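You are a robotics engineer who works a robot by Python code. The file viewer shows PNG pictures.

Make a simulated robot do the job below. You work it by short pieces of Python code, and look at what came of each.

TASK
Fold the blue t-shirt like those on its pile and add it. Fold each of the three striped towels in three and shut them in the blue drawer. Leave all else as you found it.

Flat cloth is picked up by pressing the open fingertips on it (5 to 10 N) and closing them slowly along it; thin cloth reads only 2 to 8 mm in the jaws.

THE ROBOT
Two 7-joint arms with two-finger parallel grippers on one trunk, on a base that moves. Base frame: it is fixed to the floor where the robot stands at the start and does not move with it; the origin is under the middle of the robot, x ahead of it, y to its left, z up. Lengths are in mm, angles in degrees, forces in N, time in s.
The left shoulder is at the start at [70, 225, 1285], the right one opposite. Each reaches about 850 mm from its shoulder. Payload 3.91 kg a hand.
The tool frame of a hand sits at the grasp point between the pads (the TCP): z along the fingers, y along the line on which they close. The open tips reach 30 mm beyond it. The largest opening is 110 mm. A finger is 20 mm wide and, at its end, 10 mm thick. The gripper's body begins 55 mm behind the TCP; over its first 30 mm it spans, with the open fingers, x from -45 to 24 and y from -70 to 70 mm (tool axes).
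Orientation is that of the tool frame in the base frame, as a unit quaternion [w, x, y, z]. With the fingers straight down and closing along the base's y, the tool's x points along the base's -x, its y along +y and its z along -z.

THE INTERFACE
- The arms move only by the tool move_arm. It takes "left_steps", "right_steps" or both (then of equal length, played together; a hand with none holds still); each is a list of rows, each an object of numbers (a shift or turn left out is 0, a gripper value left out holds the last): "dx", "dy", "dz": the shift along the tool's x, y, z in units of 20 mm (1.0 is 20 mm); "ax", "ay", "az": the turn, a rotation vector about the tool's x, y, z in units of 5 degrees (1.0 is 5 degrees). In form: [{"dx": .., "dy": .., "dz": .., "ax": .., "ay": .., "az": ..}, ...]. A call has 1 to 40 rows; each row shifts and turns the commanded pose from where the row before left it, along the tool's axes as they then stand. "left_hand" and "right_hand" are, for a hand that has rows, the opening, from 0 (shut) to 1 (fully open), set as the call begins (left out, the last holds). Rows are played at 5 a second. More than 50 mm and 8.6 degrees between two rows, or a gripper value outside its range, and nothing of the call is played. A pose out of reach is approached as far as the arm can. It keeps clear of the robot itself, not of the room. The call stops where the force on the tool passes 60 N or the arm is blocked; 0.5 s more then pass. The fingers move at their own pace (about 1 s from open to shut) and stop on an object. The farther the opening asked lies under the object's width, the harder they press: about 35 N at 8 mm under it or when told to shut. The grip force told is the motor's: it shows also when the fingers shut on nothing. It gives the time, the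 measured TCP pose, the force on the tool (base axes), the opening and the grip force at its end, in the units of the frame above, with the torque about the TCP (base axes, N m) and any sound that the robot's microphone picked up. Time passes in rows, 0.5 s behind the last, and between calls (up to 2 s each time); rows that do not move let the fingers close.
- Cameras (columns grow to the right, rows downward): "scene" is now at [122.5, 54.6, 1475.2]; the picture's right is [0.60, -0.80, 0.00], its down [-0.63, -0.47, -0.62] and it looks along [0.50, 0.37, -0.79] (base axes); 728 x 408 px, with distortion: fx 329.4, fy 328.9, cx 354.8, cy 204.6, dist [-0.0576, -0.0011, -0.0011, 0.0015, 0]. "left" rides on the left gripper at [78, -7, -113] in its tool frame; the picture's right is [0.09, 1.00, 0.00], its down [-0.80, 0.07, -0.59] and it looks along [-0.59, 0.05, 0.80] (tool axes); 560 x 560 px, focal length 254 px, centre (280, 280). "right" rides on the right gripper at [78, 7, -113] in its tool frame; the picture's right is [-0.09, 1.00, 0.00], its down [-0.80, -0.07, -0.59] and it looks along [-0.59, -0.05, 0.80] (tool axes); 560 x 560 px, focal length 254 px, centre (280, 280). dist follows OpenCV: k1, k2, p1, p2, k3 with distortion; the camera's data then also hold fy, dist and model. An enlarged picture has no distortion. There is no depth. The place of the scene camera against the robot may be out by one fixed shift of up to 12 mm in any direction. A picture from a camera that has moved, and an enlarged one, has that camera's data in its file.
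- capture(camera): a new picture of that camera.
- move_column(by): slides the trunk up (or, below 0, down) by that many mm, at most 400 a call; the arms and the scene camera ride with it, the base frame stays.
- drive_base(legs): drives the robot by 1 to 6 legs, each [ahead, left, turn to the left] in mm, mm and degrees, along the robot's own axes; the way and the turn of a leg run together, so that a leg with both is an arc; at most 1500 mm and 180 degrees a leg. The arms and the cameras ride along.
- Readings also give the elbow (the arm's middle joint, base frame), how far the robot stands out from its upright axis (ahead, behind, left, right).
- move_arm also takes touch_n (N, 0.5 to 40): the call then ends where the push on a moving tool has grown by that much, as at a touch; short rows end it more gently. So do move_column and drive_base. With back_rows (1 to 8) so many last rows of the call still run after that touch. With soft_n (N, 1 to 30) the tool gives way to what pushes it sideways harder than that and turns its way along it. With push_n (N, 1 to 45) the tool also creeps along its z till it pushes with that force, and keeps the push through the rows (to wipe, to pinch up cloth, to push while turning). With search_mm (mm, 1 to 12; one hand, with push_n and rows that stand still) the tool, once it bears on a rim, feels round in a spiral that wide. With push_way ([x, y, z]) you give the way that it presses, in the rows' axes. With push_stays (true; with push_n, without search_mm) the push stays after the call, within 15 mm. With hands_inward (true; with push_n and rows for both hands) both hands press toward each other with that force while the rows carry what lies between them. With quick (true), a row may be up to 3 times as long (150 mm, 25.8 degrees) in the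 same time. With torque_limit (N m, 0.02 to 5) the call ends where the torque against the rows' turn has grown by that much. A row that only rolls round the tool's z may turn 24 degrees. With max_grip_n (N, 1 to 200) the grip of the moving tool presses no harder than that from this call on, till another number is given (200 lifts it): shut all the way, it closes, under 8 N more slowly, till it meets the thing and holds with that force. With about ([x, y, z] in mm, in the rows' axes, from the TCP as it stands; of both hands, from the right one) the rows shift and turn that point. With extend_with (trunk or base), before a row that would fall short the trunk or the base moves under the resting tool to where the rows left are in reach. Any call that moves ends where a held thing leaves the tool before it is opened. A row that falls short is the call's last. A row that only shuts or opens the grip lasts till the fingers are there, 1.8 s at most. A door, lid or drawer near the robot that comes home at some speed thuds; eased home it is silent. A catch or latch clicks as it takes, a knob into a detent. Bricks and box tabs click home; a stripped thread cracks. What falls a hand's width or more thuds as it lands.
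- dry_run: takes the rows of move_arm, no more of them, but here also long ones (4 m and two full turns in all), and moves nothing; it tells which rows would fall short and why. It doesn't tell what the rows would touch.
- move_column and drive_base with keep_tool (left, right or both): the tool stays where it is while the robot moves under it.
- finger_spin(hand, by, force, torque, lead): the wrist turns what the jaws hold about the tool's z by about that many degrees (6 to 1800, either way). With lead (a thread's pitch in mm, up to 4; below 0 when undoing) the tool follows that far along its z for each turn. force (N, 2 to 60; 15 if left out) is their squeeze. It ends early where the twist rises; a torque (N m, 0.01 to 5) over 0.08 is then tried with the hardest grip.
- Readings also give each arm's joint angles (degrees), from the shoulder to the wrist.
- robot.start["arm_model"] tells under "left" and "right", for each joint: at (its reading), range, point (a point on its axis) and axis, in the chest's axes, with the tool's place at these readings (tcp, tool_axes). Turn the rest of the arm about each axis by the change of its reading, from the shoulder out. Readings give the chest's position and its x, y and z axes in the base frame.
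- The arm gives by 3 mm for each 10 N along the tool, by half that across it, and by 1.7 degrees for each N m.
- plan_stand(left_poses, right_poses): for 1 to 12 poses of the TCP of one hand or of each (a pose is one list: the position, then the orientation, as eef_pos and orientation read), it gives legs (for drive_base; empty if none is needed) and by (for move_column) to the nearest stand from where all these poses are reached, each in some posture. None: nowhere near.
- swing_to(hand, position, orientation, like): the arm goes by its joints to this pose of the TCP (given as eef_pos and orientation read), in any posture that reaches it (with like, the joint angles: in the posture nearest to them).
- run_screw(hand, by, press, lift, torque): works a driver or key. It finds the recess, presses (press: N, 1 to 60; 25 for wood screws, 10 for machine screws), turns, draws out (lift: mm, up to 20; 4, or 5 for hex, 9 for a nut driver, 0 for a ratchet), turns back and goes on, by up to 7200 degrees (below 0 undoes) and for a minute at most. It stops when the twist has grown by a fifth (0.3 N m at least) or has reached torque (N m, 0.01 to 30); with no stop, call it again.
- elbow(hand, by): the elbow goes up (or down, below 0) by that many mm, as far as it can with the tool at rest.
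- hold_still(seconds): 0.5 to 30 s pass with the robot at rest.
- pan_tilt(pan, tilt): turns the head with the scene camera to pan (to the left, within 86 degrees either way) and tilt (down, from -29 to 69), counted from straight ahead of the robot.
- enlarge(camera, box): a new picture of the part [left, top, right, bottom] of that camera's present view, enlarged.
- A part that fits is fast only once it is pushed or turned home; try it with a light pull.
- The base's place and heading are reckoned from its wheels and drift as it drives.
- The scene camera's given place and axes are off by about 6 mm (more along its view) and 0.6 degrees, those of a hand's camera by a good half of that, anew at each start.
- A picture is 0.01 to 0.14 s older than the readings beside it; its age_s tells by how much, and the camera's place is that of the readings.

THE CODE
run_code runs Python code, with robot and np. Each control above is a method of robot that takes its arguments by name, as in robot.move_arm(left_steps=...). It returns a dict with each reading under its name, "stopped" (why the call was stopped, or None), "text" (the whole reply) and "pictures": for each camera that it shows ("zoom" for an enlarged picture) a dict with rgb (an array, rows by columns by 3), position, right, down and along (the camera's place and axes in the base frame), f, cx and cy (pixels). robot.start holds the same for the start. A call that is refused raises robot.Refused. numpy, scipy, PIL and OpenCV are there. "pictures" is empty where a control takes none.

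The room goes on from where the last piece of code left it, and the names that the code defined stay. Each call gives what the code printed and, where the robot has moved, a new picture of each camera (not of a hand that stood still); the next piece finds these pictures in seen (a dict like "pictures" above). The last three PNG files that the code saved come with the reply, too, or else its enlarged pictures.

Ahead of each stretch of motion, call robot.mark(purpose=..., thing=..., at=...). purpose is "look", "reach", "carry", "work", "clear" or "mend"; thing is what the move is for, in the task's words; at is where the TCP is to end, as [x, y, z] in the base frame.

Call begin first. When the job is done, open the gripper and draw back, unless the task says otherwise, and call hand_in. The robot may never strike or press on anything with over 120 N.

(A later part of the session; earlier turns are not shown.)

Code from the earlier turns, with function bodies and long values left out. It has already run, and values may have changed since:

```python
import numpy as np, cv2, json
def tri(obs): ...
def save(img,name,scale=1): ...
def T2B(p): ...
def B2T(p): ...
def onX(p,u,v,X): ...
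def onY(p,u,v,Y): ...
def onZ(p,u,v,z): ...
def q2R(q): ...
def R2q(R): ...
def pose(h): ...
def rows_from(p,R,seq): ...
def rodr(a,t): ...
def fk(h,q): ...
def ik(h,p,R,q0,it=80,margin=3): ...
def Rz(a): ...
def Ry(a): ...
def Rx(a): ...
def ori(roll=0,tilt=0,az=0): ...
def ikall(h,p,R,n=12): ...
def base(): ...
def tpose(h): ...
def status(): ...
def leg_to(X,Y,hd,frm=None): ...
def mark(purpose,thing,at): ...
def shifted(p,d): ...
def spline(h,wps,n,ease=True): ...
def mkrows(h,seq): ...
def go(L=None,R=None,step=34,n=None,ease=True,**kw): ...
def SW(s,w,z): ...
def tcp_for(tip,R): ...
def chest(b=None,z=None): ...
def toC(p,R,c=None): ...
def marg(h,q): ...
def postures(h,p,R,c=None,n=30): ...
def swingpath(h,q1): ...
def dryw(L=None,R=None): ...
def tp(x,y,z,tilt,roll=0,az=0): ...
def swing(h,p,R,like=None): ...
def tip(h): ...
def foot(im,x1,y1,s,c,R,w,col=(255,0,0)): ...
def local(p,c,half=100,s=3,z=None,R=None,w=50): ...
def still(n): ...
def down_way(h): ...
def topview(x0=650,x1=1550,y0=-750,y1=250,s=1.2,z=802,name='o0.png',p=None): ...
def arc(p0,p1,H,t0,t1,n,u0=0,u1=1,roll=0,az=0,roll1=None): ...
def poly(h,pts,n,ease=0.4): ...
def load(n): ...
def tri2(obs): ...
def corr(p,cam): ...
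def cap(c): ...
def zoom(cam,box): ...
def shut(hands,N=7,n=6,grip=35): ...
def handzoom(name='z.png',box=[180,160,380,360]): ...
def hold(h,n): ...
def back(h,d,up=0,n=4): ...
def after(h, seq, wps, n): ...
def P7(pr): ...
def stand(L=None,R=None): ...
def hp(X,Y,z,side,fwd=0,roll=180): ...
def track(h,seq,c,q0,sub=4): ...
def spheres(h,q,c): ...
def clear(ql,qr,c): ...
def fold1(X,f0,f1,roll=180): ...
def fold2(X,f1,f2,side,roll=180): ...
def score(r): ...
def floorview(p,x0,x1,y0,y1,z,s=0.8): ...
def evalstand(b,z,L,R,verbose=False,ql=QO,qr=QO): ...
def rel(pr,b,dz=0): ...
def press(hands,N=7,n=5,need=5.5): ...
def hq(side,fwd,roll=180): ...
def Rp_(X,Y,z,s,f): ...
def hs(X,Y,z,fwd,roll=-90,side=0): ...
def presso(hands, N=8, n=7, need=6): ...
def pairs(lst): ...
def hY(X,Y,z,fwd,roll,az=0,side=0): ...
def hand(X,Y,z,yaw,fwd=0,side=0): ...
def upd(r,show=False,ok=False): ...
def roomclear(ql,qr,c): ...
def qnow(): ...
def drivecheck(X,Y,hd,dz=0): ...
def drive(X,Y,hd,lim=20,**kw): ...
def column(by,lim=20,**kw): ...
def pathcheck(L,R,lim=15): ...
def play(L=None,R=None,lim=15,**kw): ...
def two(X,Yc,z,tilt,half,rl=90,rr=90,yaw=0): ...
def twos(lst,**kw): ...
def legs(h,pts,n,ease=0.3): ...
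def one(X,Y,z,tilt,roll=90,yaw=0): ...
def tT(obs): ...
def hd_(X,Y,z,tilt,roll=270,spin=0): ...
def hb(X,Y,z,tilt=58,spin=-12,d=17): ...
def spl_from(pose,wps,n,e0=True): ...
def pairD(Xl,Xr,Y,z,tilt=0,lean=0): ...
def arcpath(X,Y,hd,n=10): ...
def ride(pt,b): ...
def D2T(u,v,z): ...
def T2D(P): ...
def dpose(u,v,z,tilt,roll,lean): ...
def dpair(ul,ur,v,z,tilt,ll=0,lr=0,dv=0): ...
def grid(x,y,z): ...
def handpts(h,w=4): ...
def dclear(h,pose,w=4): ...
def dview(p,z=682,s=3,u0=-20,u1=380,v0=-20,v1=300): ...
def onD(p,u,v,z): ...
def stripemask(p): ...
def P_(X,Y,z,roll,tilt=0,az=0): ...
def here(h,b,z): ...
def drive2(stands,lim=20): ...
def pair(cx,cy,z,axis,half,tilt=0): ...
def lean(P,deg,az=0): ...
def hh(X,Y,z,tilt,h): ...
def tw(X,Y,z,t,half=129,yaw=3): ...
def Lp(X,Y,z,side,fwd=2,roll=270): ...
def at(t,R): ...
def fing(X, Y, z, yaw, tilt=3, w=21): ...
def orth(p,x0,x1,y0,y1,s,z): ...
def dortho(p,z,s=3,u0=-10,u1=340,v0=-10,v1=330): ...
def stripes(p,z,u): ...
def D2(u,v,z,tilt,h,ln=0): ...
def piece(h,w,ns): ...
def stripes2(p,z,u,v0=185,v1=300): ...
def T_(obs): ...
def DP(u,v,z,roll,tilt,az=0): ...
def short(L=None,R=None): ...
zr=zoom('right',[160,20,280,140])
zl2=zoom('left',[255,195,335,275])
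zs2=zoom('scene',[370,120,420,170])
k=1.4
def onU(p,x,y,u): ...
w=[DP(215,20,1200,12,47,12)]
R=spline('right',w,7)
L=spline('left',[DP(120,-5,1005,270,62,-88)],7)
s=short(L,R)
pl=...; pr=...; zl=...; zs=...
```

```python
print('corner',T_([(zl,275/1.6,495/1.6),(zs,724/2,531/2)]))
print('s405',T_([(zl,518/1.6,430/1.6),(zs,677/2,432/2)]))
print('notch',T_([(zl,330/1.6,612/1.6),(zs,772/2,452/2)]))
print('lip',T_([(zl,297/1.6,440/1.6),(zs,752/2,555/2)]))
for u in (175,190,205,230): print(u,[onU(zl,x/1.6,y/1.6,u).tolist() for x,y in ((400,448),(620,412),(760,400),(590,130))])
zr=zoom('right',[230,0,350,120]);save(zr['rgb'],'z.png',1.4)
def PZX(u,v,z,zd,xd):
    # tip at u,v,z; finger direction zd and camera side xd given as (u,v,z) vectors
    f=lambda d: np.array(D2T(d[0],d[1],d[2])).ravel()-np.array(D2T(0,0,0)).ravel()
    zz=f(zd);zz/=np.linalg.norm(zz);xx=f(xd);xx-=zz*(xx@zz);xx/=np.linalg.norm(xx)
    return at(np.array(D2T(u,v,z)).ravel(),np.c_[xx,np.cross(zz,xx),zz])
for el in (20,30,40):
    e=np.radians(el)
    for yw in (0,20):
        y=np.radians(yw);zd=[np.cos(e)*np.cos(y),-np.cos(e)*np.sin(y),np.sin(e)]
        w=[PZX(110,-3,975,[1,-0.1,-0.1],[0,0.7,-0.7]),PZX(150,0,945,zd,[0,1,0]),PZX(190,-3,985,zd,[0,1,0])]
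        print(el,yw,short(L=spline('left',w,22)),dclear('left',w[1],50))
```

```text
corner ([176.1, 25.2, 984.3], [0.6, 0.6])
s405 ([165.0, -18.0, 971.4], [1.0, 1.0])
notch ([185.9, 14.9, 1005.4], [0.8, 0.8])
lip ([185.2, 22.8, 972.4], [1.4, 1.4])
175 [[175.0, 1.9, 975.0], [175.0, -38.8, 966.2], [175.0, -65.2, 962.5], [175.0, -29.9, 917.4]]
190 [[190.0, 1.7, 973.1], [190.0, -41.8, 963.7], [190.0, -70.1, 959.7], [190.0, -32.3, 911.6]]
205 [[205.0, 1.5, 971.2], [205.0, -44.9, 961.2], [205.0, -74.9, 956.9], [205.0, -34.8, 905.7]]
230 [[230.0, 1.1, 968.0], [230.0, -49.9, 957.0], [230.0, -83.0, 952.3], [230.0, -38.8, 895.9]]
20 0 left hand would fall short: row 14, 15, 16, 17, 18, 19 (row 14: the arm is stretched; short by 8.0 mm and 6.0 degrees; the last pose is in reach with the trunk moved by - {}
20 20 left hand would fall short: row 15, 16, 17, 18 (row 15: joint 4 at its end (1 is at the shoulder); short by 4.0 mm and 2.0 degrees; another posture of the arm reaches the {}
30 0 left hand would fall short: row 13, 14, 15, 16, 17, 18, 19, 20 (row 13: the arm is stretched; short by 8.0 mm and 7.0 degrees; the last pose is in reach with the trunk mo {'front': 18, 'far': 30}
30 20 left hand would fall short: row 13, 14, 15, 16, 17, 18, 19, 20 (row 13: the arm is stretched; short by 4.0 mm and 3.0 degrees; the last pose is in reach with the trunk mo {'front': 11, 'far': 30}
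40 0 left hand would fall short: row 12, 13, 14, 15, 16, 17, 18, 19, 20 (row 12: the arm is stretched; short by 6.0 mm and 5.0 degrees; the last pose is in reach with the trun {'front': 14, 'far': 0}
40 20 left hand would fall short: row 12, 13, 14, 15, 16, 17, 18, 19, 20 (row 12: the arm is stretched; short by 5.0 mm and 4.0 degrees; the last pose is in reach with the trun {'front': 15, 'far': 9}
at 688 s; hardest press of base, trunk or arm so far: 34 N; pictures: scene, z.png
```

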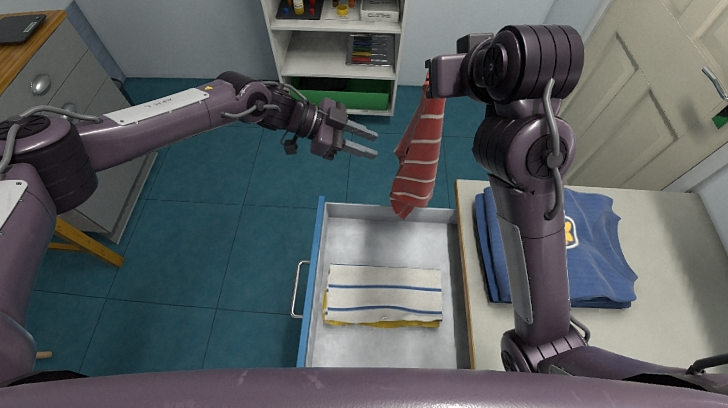

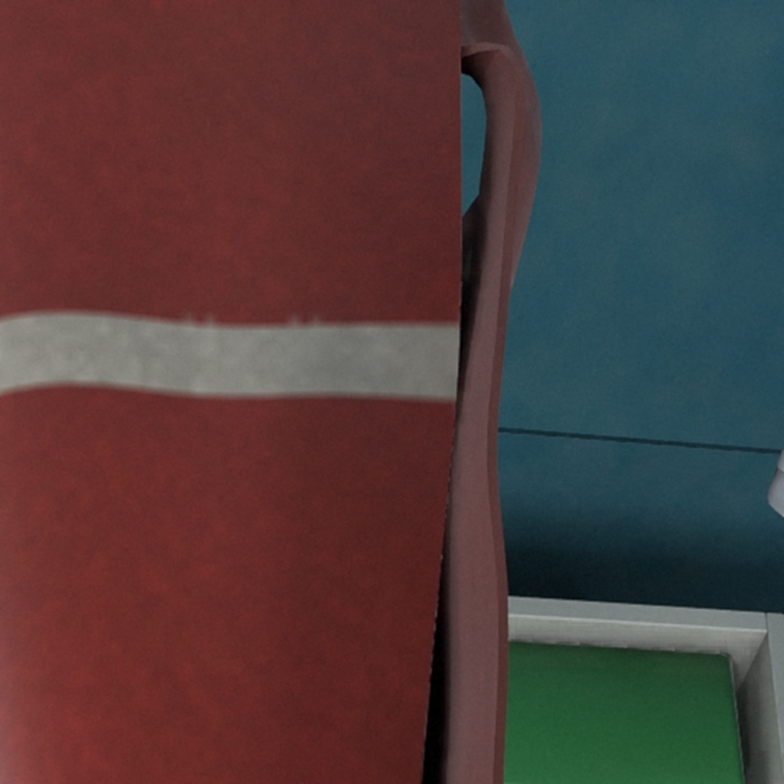

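```python
def rimpose(P,el,yw,back=0):
    e=np.radians(el);y=np.radians(yw);zd=np.array([np.cos(e)*np.cos(y),-np.cos(e)*np.sin(y),np.sin(e)])
    q=np.array(P)-back*zd;return PZX(*q,zd,[np.sin(y),np.cos(y),0])
G=(179,-3,1002)
for el,yw in ((32,25),(32,35),(36,30),(40,35),(28,25)):
    w=[PZX(125,10,990,[1,-0.3,0.0],[0.2,0.7,-0.7]),rimpose(G,el,yw,45),rimpose(G,el,yw,0)]
    L=spline('left',w,22)
    print(el,yw,short(L=L),[dclear('left',x,60) for x in w[1:]])
```

```text
32 25 left hand would fall short: row 19, 20 (row 19: the arm is stretched; short by 3.0 mm and 3.0 degrees; the last pose is in reach with the trunk moved by -100.0 mm; with e [{}, {}]
32 35 OK [{}, {}]
36 30 left hand would fall short: row 18, 19, 20 (row 18: the arm is stretched; short by 3.0 mm and 3.0 degrees; the last pose is in reach with the trunk moved by -100.0 mm; wi [{'front': 32}, {}]
40 35 left hand would fall short: row 18, 19, 20 (row 18: the arm is stretched; short by 6.0 mm and 5.0 degrees; the last pose is in reach with the trunk moved by -100.0 mm; wi [{'front': 22}, {}]
28 25 OK [{}, {}]
at 688 s; hardest press of base, trunk or arm so far: 34 N; pictures: scene
```

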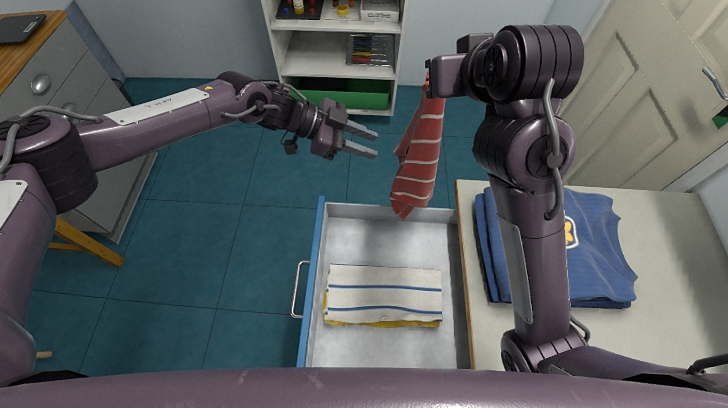

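```python
w=[PZX(125,12,992,[1,-0.35,0.05],[0.25,0.7,-0.65]),rimpose(G,32,35,45)]
L=spline('left',w,16);s=short(L=L);print(s)
if s=='OK':
    mark('mend','red striped towel: free corner',rimpose(G,32,35,0)[0])
    r=play(L=L,lg=60/110)
    pl=cap('left');pr=cap('right');ps=cap('scene')
    zl=zoom('left',[160,100,400,340]);save(zl['rgb'],'z.png',1.6)
    zs=zoom('scene',[350,100,450,200]);save(zs['rgb'],'z2.png',2)
```

```text
OK
t 691.8 base(T) [505.9 -88.6  96.2] chest z 1368.3 head [0.0, 59.9]
  left [491.8 451.9 962.1] z [0.67, 0.52, 0.53] x [0.61, -0.79, 0.0] w 60.4 gf 0.1 F [0.9 0.  4.2] q [28, 0, -45, 26, -16, 78, 100] elb [ 274.  108. 1111.]
  right [ 585.6  448.6 1220.6] z [-0.19, 0.71, -0.68] x [0.17, -0.66, -0.73] w 2.5 gf 35.2 F [-0.4 -0.9 -1.3] q [14, 5, -17, 129, 14, -95, -2] elb [ 732.   97. 1083.]
at 692 s; hardest press of base, trunk or arm so far: 34 N; pictures: scene, left, z.png, z2.png
```

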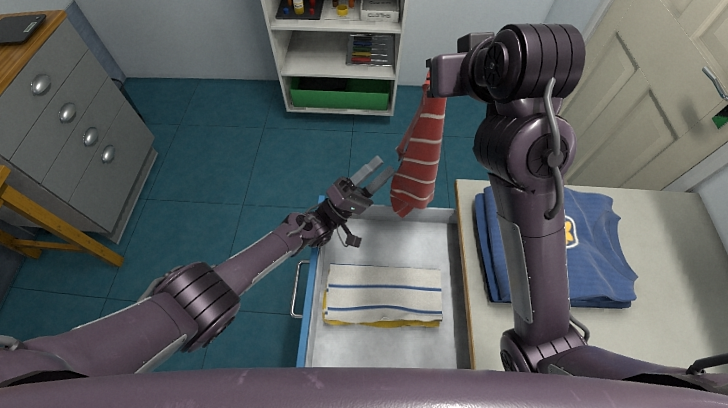

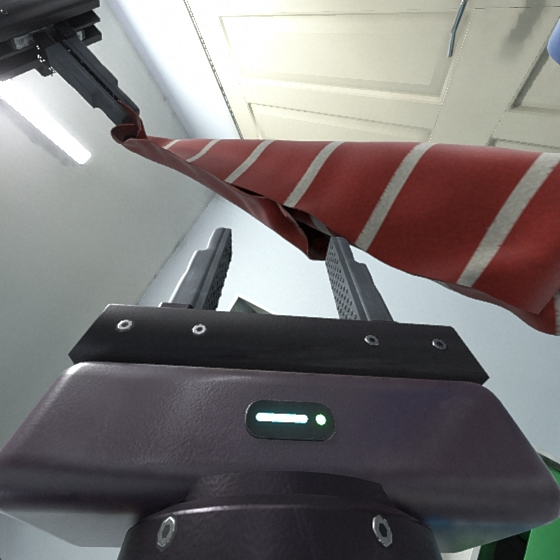

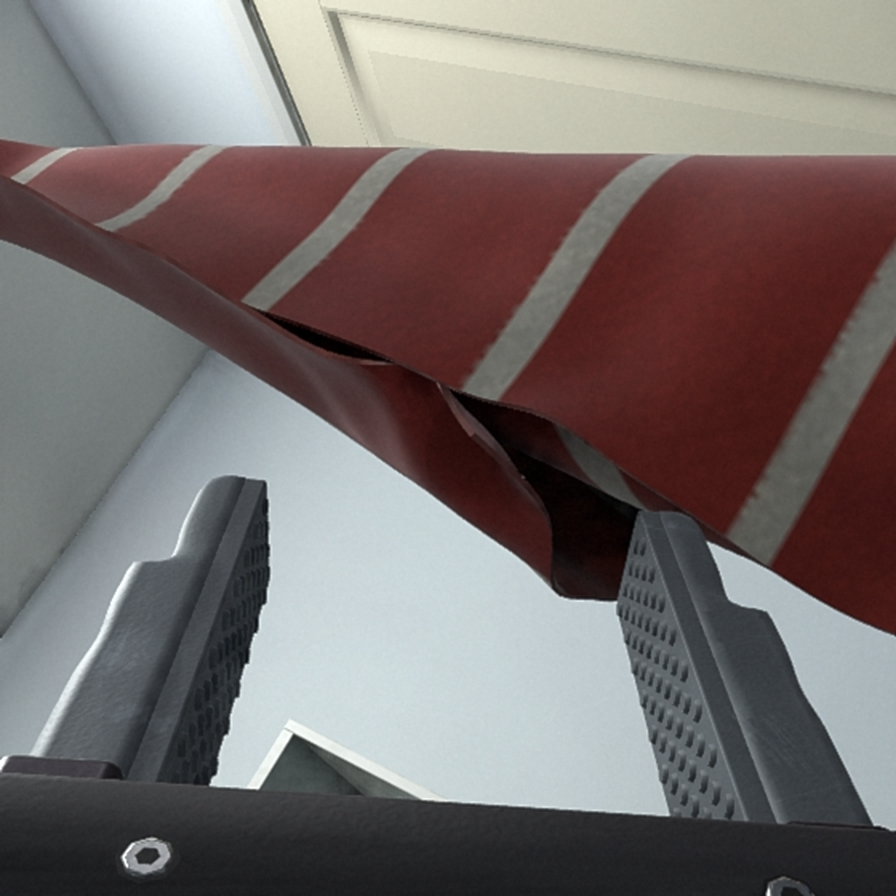

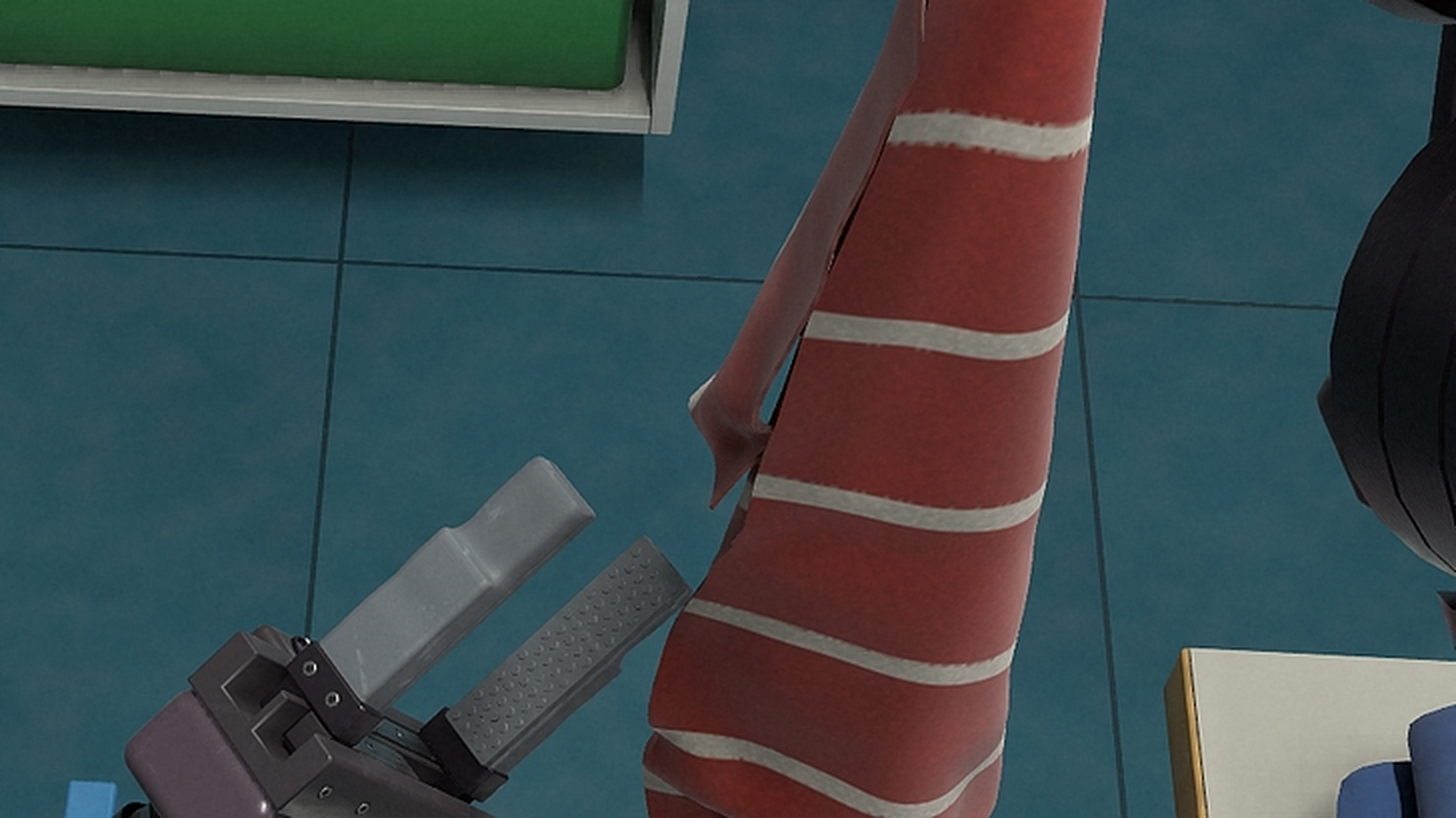

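```python
P,R=tpose('left');t=tip('left')
def rel(obs):
    X,e=tT(obs);return 'D',T2D(X)[0].round().tolist(),'tool(from tips)',((X-t)@R).round().tolist(),e
print('corner',rel([(zl,472/1.6,432/1.6),(zs,712/2,508/2)]))
print('s405',rel([(zl,550/1.6,530/1.6),(zs,690/2,408/2)]),rel([(zl,555/1.6,590/1.6),(zs,695/2,398/2)]))
print('lip225',rel([(zl,480/1.6,395/1.6),(zs,753/2,487/2)]))
print('lip165',rel([(zl,748/1.6,548/1.6),(zs,688/2,605/2)]))
print('lip285',rel([(zl,255/1.6,305/1.6),(zs,807/2,324/2)]))
print(pl['age_s'] if 'age_s' in pl else None)
```

```text
corner ('D', [172.0, 19.0, 985.0], 'tool(from tips)', [14.0, 5.0, 20.0], [1.7, 1.7])
s405 ('D', [171.0, -17.0, 978.0], 'tool(from tips)', [-17.0, 22.0, 34.0], [3.4, 3.4]) ('D', [169.0, -27.0, 973.0], 'tool(from tips)', [-26.0, 27.0, 34.0], [1.7, 1.7])
lip225 ('D', [182.0, 15.0, 990.0], 'tool(from tips)', [16.0, 6.0, 32.0], [1.7, 1.7])
lip165 ('D', [171.0, 13.0, 933.0], 'tool(from tips)', [8.0, 50.0, -5.0], [1.7, 1.7])
lip285 ('D', [188.0, 13.0, 1051.0], 'tool(from tips)', [18.0, -42.0, 69.0], [1.3, 1.3])
0.036
at 692 s; hardest press of base, trunk or arm so far: 34 N; pictures: none, as the robot has not moved
```

```python
P,R=tpose('left')
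w=[(P+R@np.array([-9,1,8]),R),(P+R@np.array([-9,0,36]),R),(P+R@np.array([-8,-4,51]),R)]
L=spline('left',w,7);s=short(L=L);print(s)
if s=='OK':
    mark('mend','red striped towel: free corner',w[-1][0])
    r=play(L=L)
    pl=cap('left');pr=cap('right');ps=cap('scene')
    zl=zoom('left',[160,100,400,340]);save(zl['rgb'],'z.png',1.6)
    zs=zoom('scene',[350,100,450,200]);save(zs['rgb'],'z2.png',2)
```

```text
OK
t 693.6 base(T) [505.9 -88.6  96.2] chest z 1368.3 head [0.0, 59.9]
  left [519.7 483.  993.2] z [0.67, 0.52, 0.53] x [0.61, -0.79, 0.0] w 60.4 gf 0.0 F [0.8 2.4 0.5] q [32, -4, -44, 26, -16, 73, 100] elb [ 288.  125. 1122.]
  right [ 585.7  448.6 1220.6] z [-0.19, 0.71, -0.68] x [0.17, -0.66, -0.73] w 2.5 gf 34.9 F [-0.4 -1.  -1.2] q [14, 5, -17, 129, 14, -95, -2] elb [ 732.   97. 1083.]
at 694 s; hardest press of base, trunk or arm so far: 34 N; pictures: scene, left, z.png, z2.png
```

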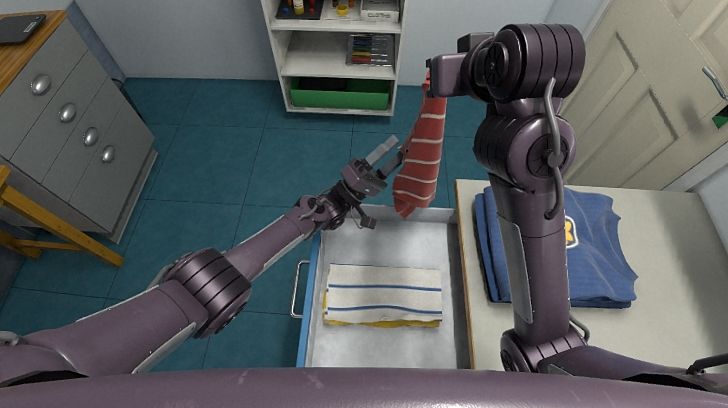

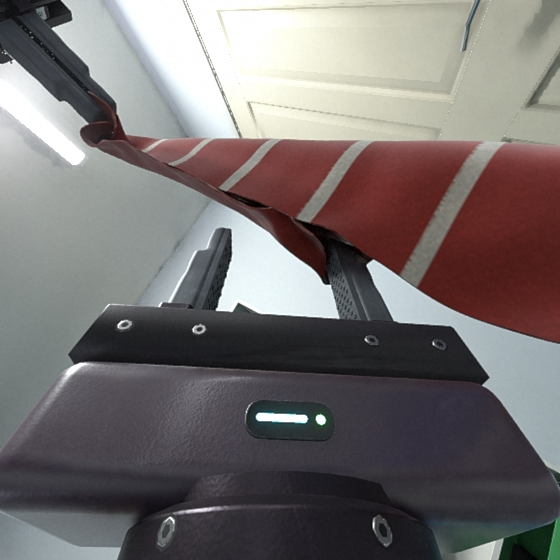

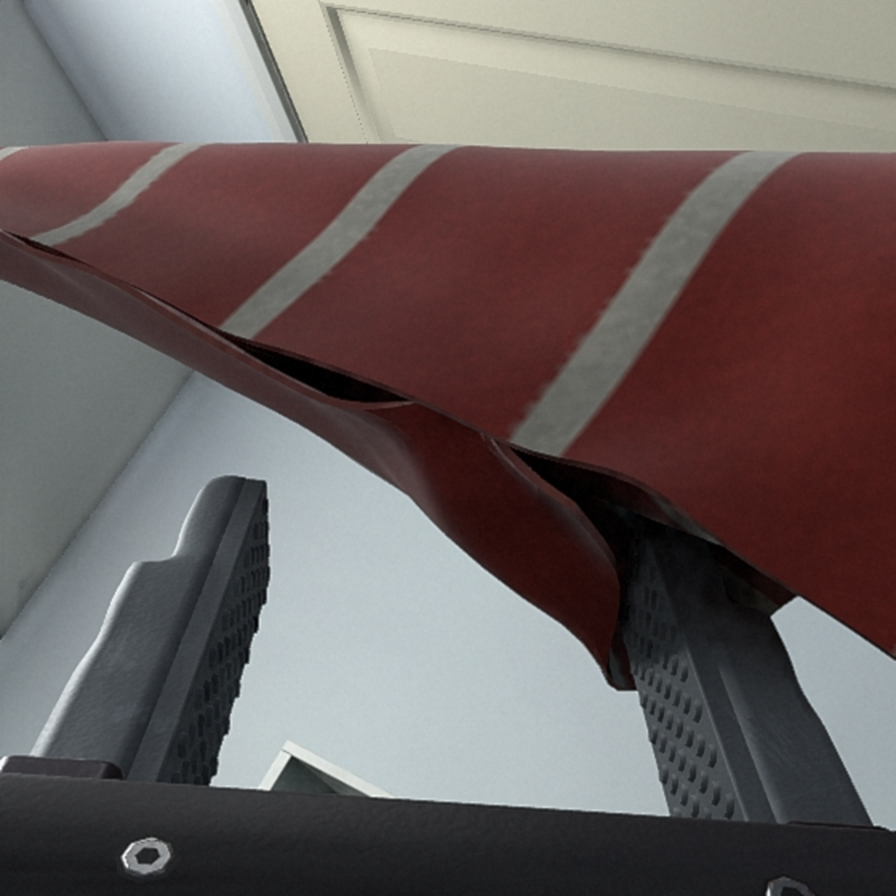

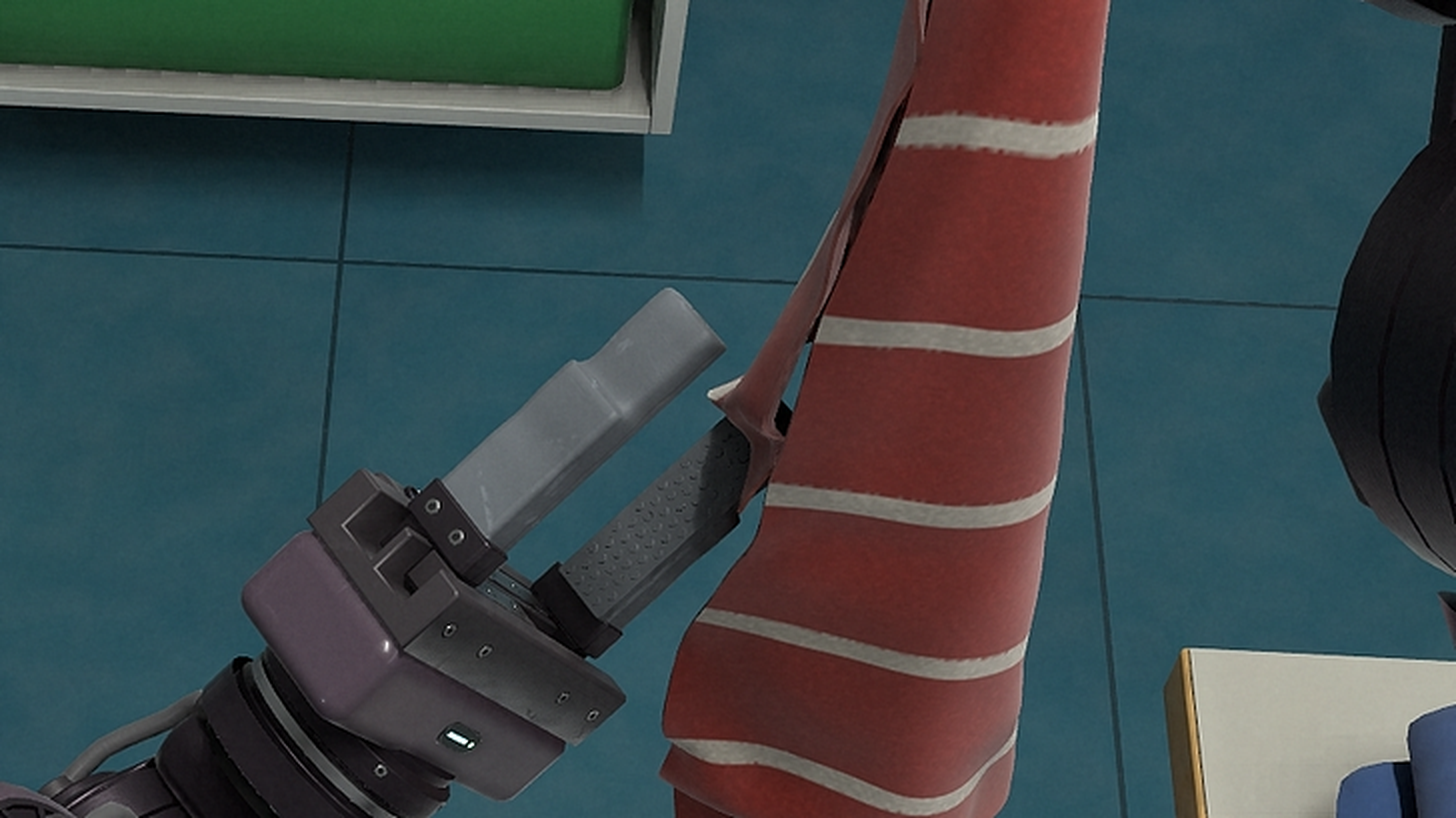

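```python
P,R=tpose('left');t=tip('left')
zl2=zoom('left',[275,190,375,290]);zs2=zoom('scene',[380,130,425,175])
save(zl2['rgb'],'z.png',1.6);save(zs2['rgb'],'z2.png',1.6)
print('corner',rel([(zl,500/1.6,448/1.6),(zs,742/2,510/2)]))
print('s405',rel([(zl,612/1.6,672/1.6),(zs,708/2,395/2)]))
print('rim',rel([(zl,605/1.6,555/1.6),(zs,748/2,440/2)]))
print('lip225',rel([(zl,535/1.6,447/1.6),(zs,768/2,494/2)]))
```

```text
corner ('D', [179.0, 25.0, 991.0], 'tool(from tips)', [30.0, 5.0, -25.0], [1.2, 1.2])
s405 ('D', [173.0, -25.0, 977.0], 'tool(from tips)', [-15.0, 30.0, -13.0], [0.4, 0.4])
rim ('D', [183.0, -6.0, 982.0], 'tool(from tips)', [7.0, 25.0, -13.0], [0.1, 0.1])
lip225 ('D', [186.0, 18.0, 990.0], 'tool(from tips)', [28.0, 11.0, -18.0], [1.8, 1.8])
at 694 s; hardest press of base, trunk or arm so far: 34 N; pictures: z.png, z2.png
```

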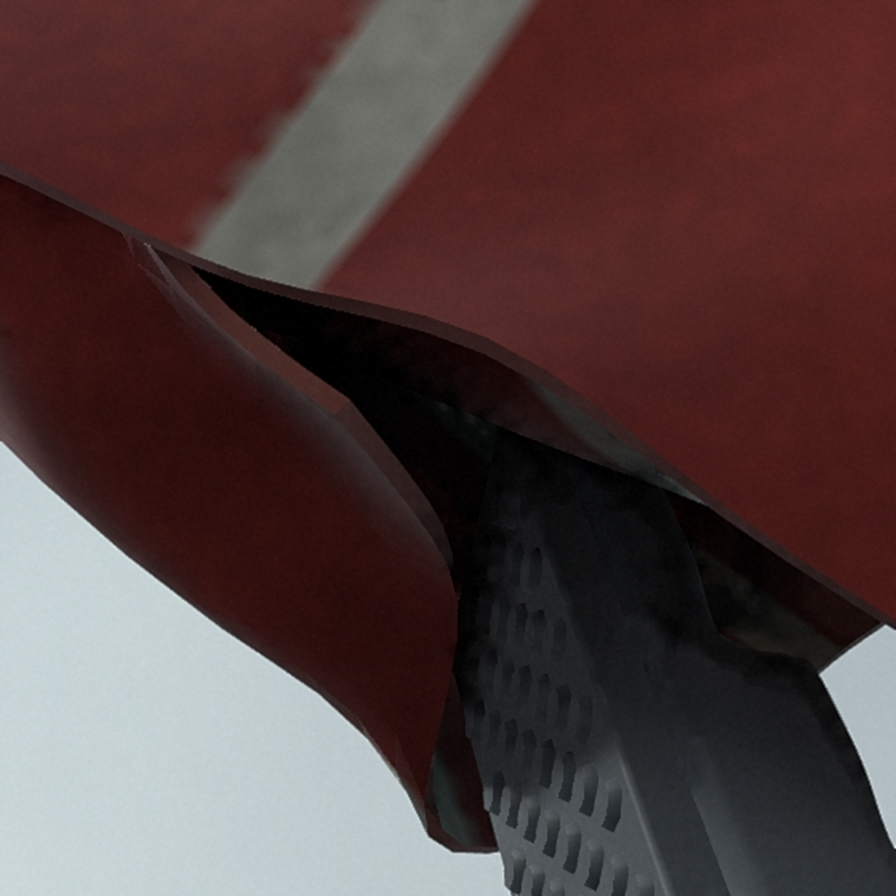

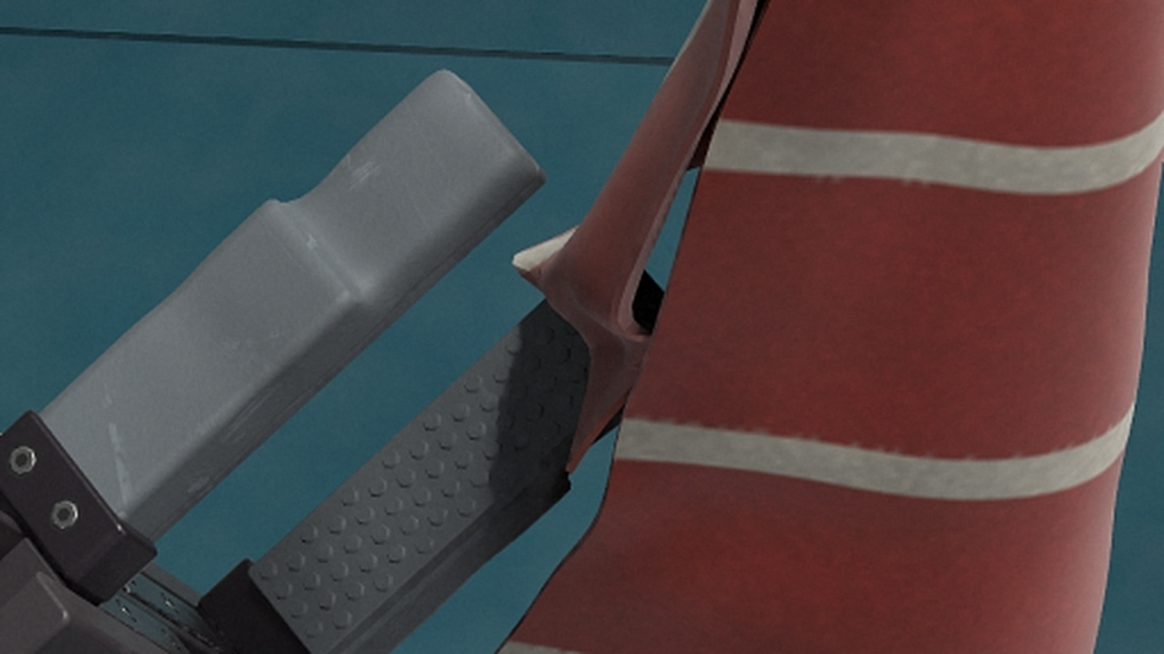

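```python
P,R=tpose('left')
w=[(P+R@np.array([0,6,5]),R)]
L=hold('left',1)+spline('left',w,4,False)+[w[0]]*2
r=play(L=L,lg=0,max_grip_n=45)
pl=cap('left');pr=cap('right');ps=cap('scene')
zl=zoom('left',[200,150,380,330]);save(zl['rgb'],'z.png',1.6)
zs=zoom('scene',[370,120,435,185]);save(zs['rgb'],'z2.png',1.6)
```

```text
t 696.5 base(T) [505.9 -88.6  96.2] chest z 1368.3 head [0.0, 59.9]
  left [525.2 487.8 990.9] z [0.67, 0.52, 0.53] x [0.61, -0.79, 0.0] w 2.2 gf 34.9 F [-0.4  0.8  3. ] q [34, -7, -45, 20, -14, 76, 102] elb [ 302.  137. 1132.]
  right [ 585.8  448.5 1220.6] z [-0.19, 0.71, -0.68] x [0.17, -0.66, -0.73] w 2.5 gf 35.4 F [-0.7 -1.1 -1.6] q [14, 5, -17, 129, 14, -95, -2] elb [ 732.   97. 1083.]
at 697 s; hardest press of base, trunk or arm so far: 34 N; pictures: scene, left, z.png, z2.png
```

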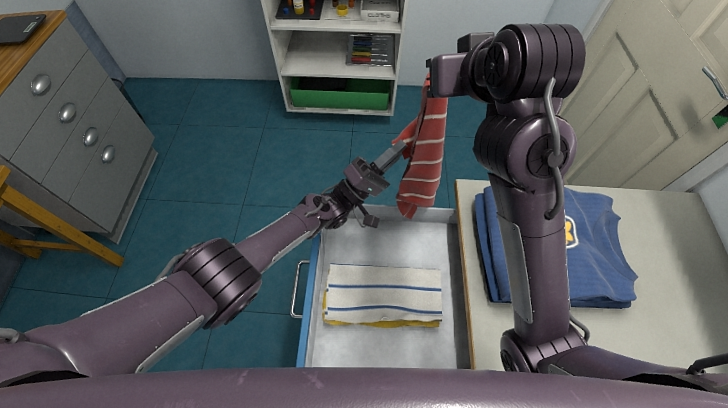

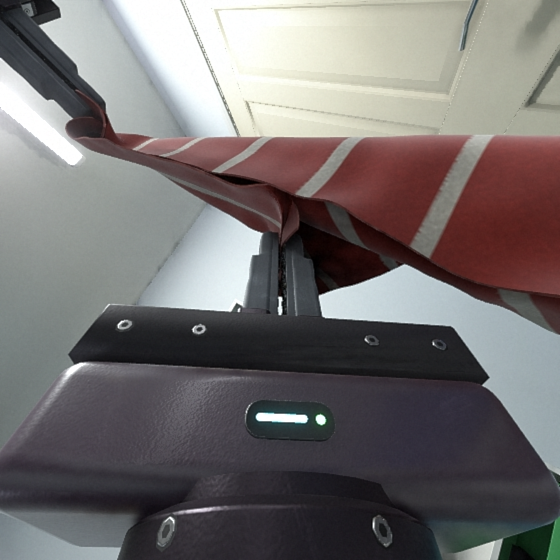

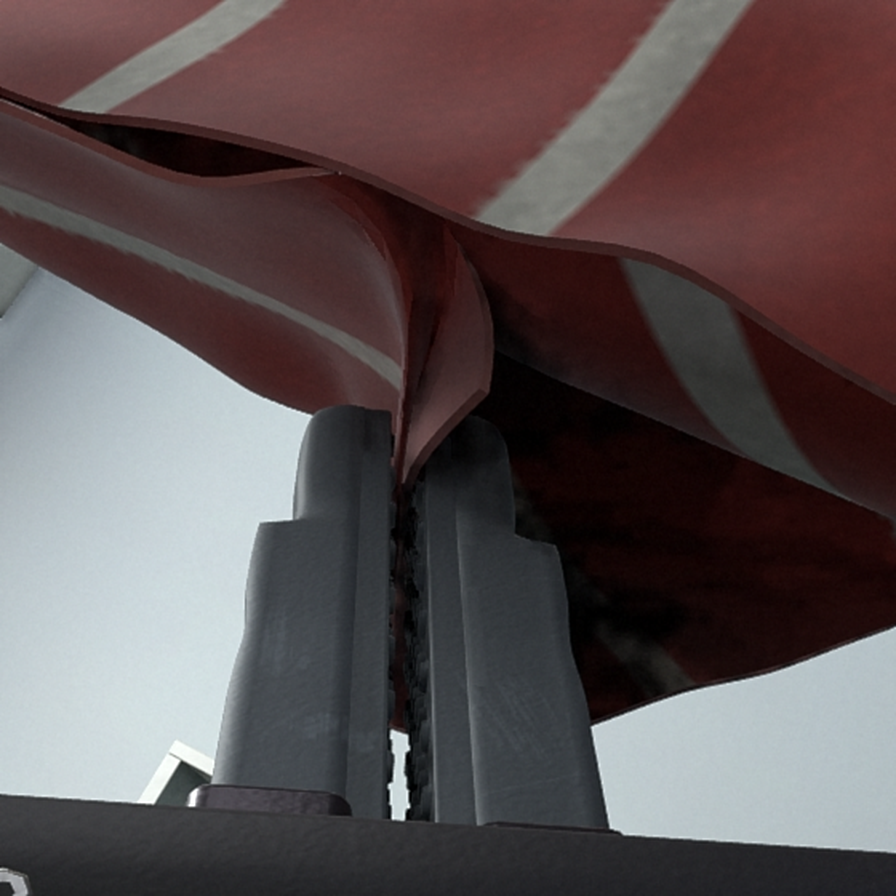

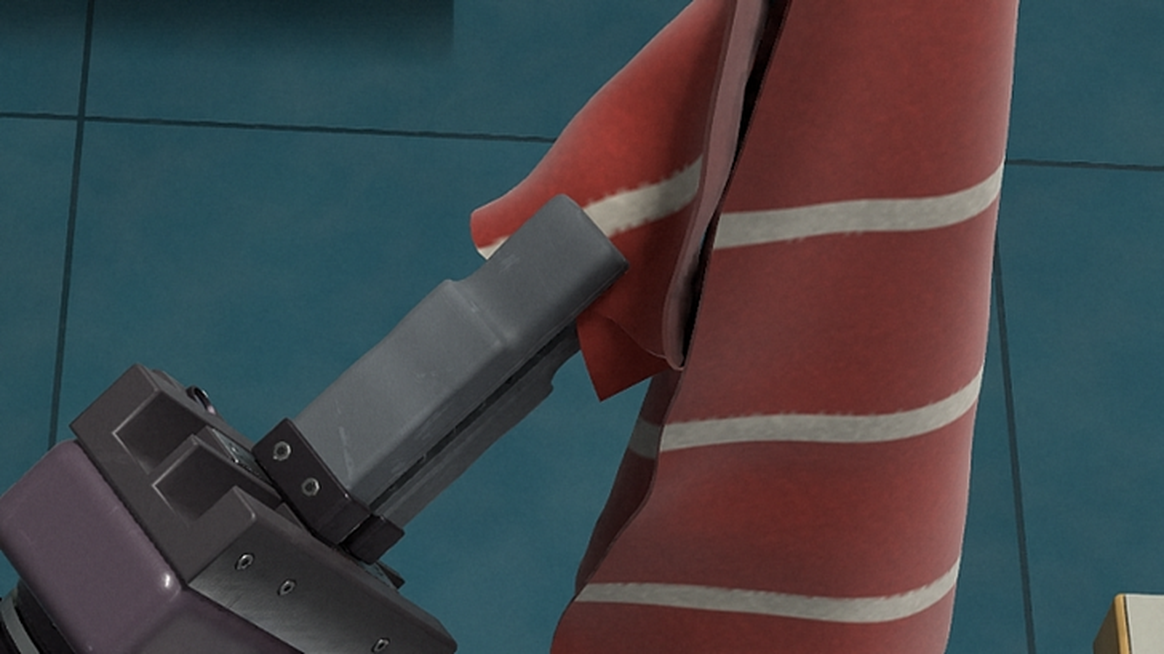

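```python
print(T2D(tip('left')),T2D(tip('right')))
best=None
for xf in ([0.45,0.55,0.75],[0.5,0.6,0.5],[0.55,0.7,0.3]):
    wl=[PZX(112,10,1058,[0.75,-0.5,0.42],[0.5,0.8,0.15]),PZX(35,30,1148,[0.77,-0.58,0.2],np.array(xf)*0.7+np.array([0.5,0.8,0.15])*0.3),PZX(-5,40,1222,[0.77,-0.62,-0.05],xf)]
    wr=[DP(222,22,1208,38,50,9),DP(236,32,1222,68,54,4),DP(245,40,1230,90,58,0)]
    ns=[6,6,6];L=piece('left',wl,ns);R=piece('right',wr,ns)
    s=short(L,R);print(xf,s,[round(np.linalg.norm(a[0]+30*a[1][:,2]-b[0]-30*b[1][:,2])) for a,b in zip(L,R)])
    if s=='OK': best=1;break
if best:
    mark('mend','red striped towel: spread it',wl[-1][0])
    r=play(L,R)
    pl=cap('left');pr=cap('right');ps=cap('scene')
    zs=zoom('scene',[230,20,530,270]);save(zs['rgb'],'z2.png',1.8)
```

```text
[[ 183.2  -14.9 1006.8]] [[ 216.2   20.3 1200.2]]
[0.45, 0.55, 0.75] OK [196, 193, 190, 188, 187, 186, 188, 191, 195, 201, 208, 214, 220, 227, 233, 240, 245, 250]
t 701.7 base(T) [505.9 -88.6  96.2] chest z 1368.9 head [0.0, 59.9]
  left [ 337.3  419.9 1223.3] z [0.75, 0.66, -0.05] x [0.48, -0.49, 0.73] w 2.4 gf 35.1 F [0.5 2.7 2.1] q [9, 10, 14, 114, -72, -8, 172] elb [ 211.   12. 1081.]
  right [ 609.9  426.3 1245.5] z [-0.04, 0.85, -0.53] x [1.0, 0.05, -0.0] w 2.5 gf 35.1 F [-3.4 -1.2 -3.4] q [13, 22, -17, 138, -16, -90, -45] elb [ 818.   96. 1100.]
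at 703 s; hardest press of base, trunk or arm so far: 34 N; pictures: scene, right, left, z2.png
```

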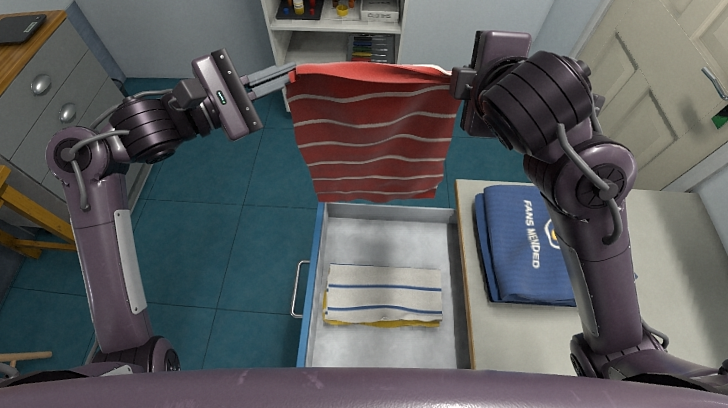

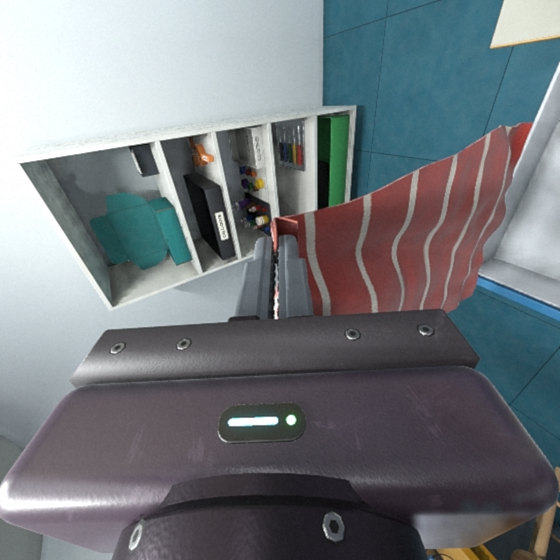

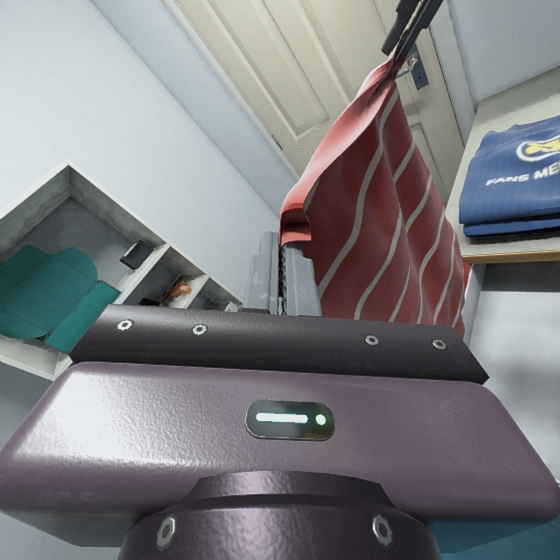

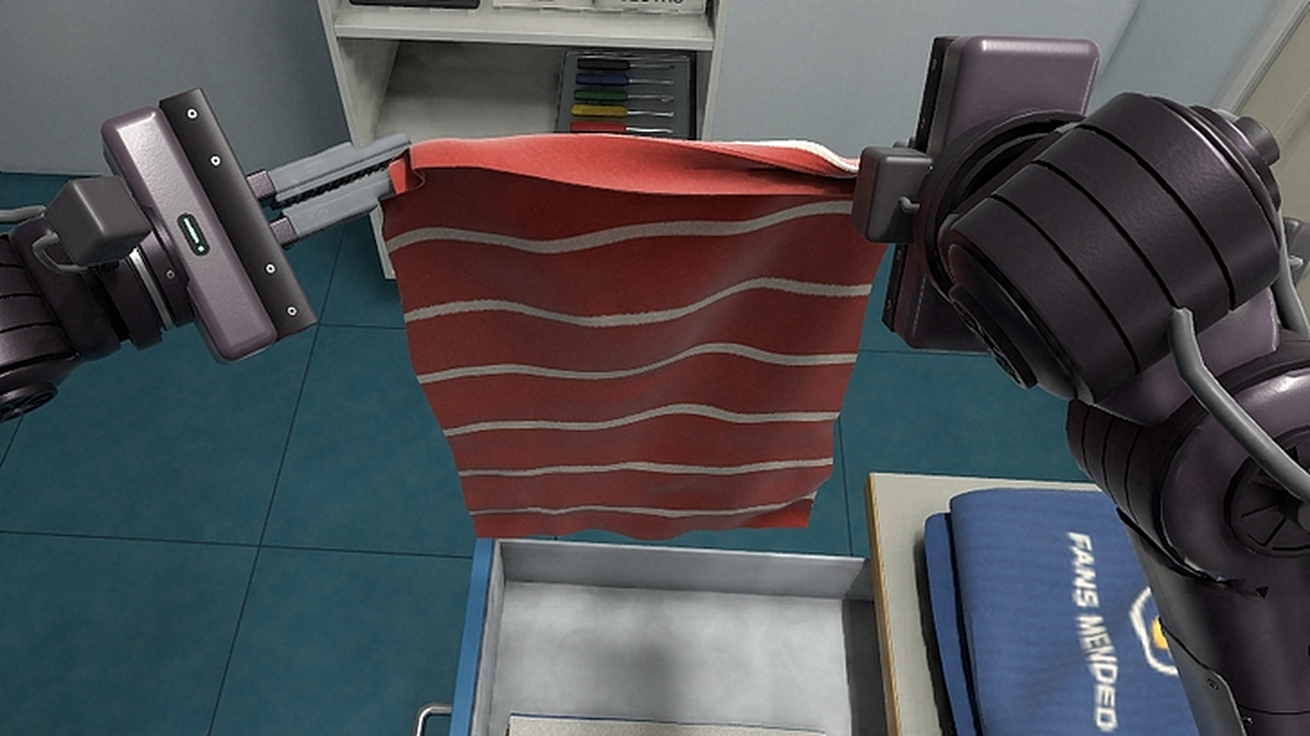

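```python
mark('mend','red striped towel: to the table',[1070,-290,1295])
column(66)
r=drive2([(540,-275,2)])
print(r['stopped'],r.get('cut short'))
ps=cap('scene');pl=cap('left');pr=cap('right')
print(tip('left'),tip('right'))
```

```text
column clearance [864.8 516.6 276.2]
t 704.1 base(T) [506.  -88.6  96.2] chest z 1435.0 head [0.0, 59.9]
  left [ 337.9  419.3 1289. ] z [0.75, 0.66, -0.05] x [0.48, -0.49, 0.73] w 2.4 gf 34.6 F [2.9 2.9 1.6] q [9, 10, 14, 114, -72, -8, 172] elb [ 211.   11. 1147.]
  right [ 610.3  426.3 1311.4] z [-0.04, 0.85, -0.53] x [1.0, 0.05, -0.0] w 2.5 gf 35.0 F [-2.9 -1.  -4.5] q [13, 21, -16, 138, -17, -90, -45] elb [ 816.   96. 1165.]
clearance wall,back,shelf,mast-table,mast-drawer,base-shelves,dumbbell [309. 322.  47.  93. 149. 174. 228.]
cut short: leg 1
t 709.2 base(T) [ 540.4 -274.6    0.3] chest z 1435.0 head [0.0, 59.9]
  left [1066.3 -159.5 1289.3] z [0.58, -0.81, -0.04] x [-0.54, -0.43, 0.73] w 2.2 gf 35.0 F [ 1.9 -0.6  2.8] q [9, 10, 14, 114, -72, -7, 172] elb [ 673.    7. 1147.]
  right [1045.1 -431.6 1311.9] z [0.85, -0.05, -0.53] x [-0.05, -1.0, 0.0] w 2.5 gf 35.3 F [-1.7  1.1 -4.2] q [13, 22, -17, 138, -17, -91, -45] elb [ 696. -604. 1166.]
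None leg 1
[1083.8 -183.9 1288. ] [1070.5 -433.  1296. ]
at 711 s; hardest press of base, trunk or arm so far: 34 N; pictures: scene, right, left
```

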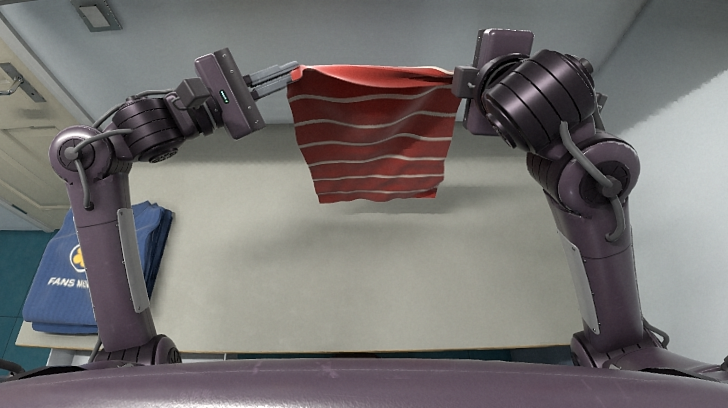

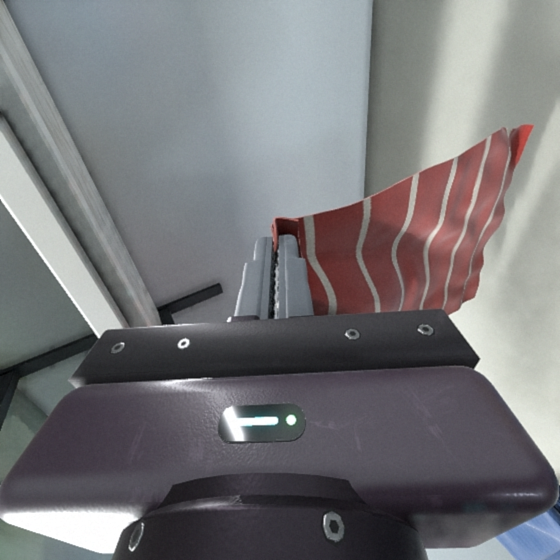

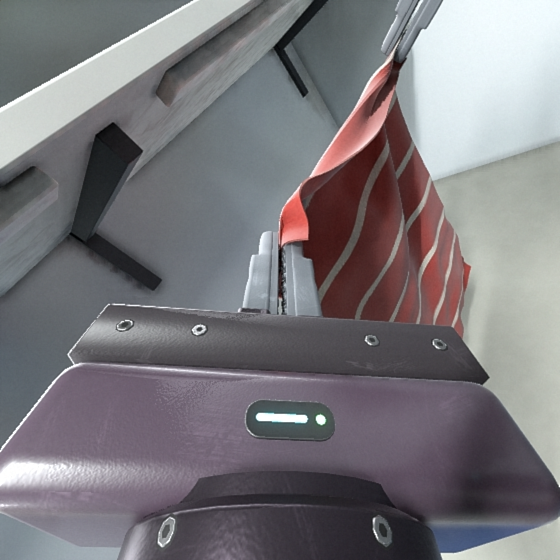

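```python
zs=zoom('scene',[150,330,330,370]);zs2=zoom('scene',[440,330,620,370])
save(np.vstack([zs['rgb'],zs2['rgb']]),'z.png',1.5)
print('bottom right corner',tT([(pr,532,125),(ps,436,198)]))
print('bottom left',onZ(ps,320,203,890),onZ(ps,436,198,890))
topview(650,1250,-650,100,1.4,800,'o0.png',p=ps)
```

```text
bottom right corner (array([1077.5, -462.8,  940. ]), [5.9, 5.9])
bottom left [1084.8 -182.5  890. ] [1102.1 -479.6  890. ]
at 711 s; hardest press of base, trunk or arm so far: 34 N; pictures: z.png, o0.png
```

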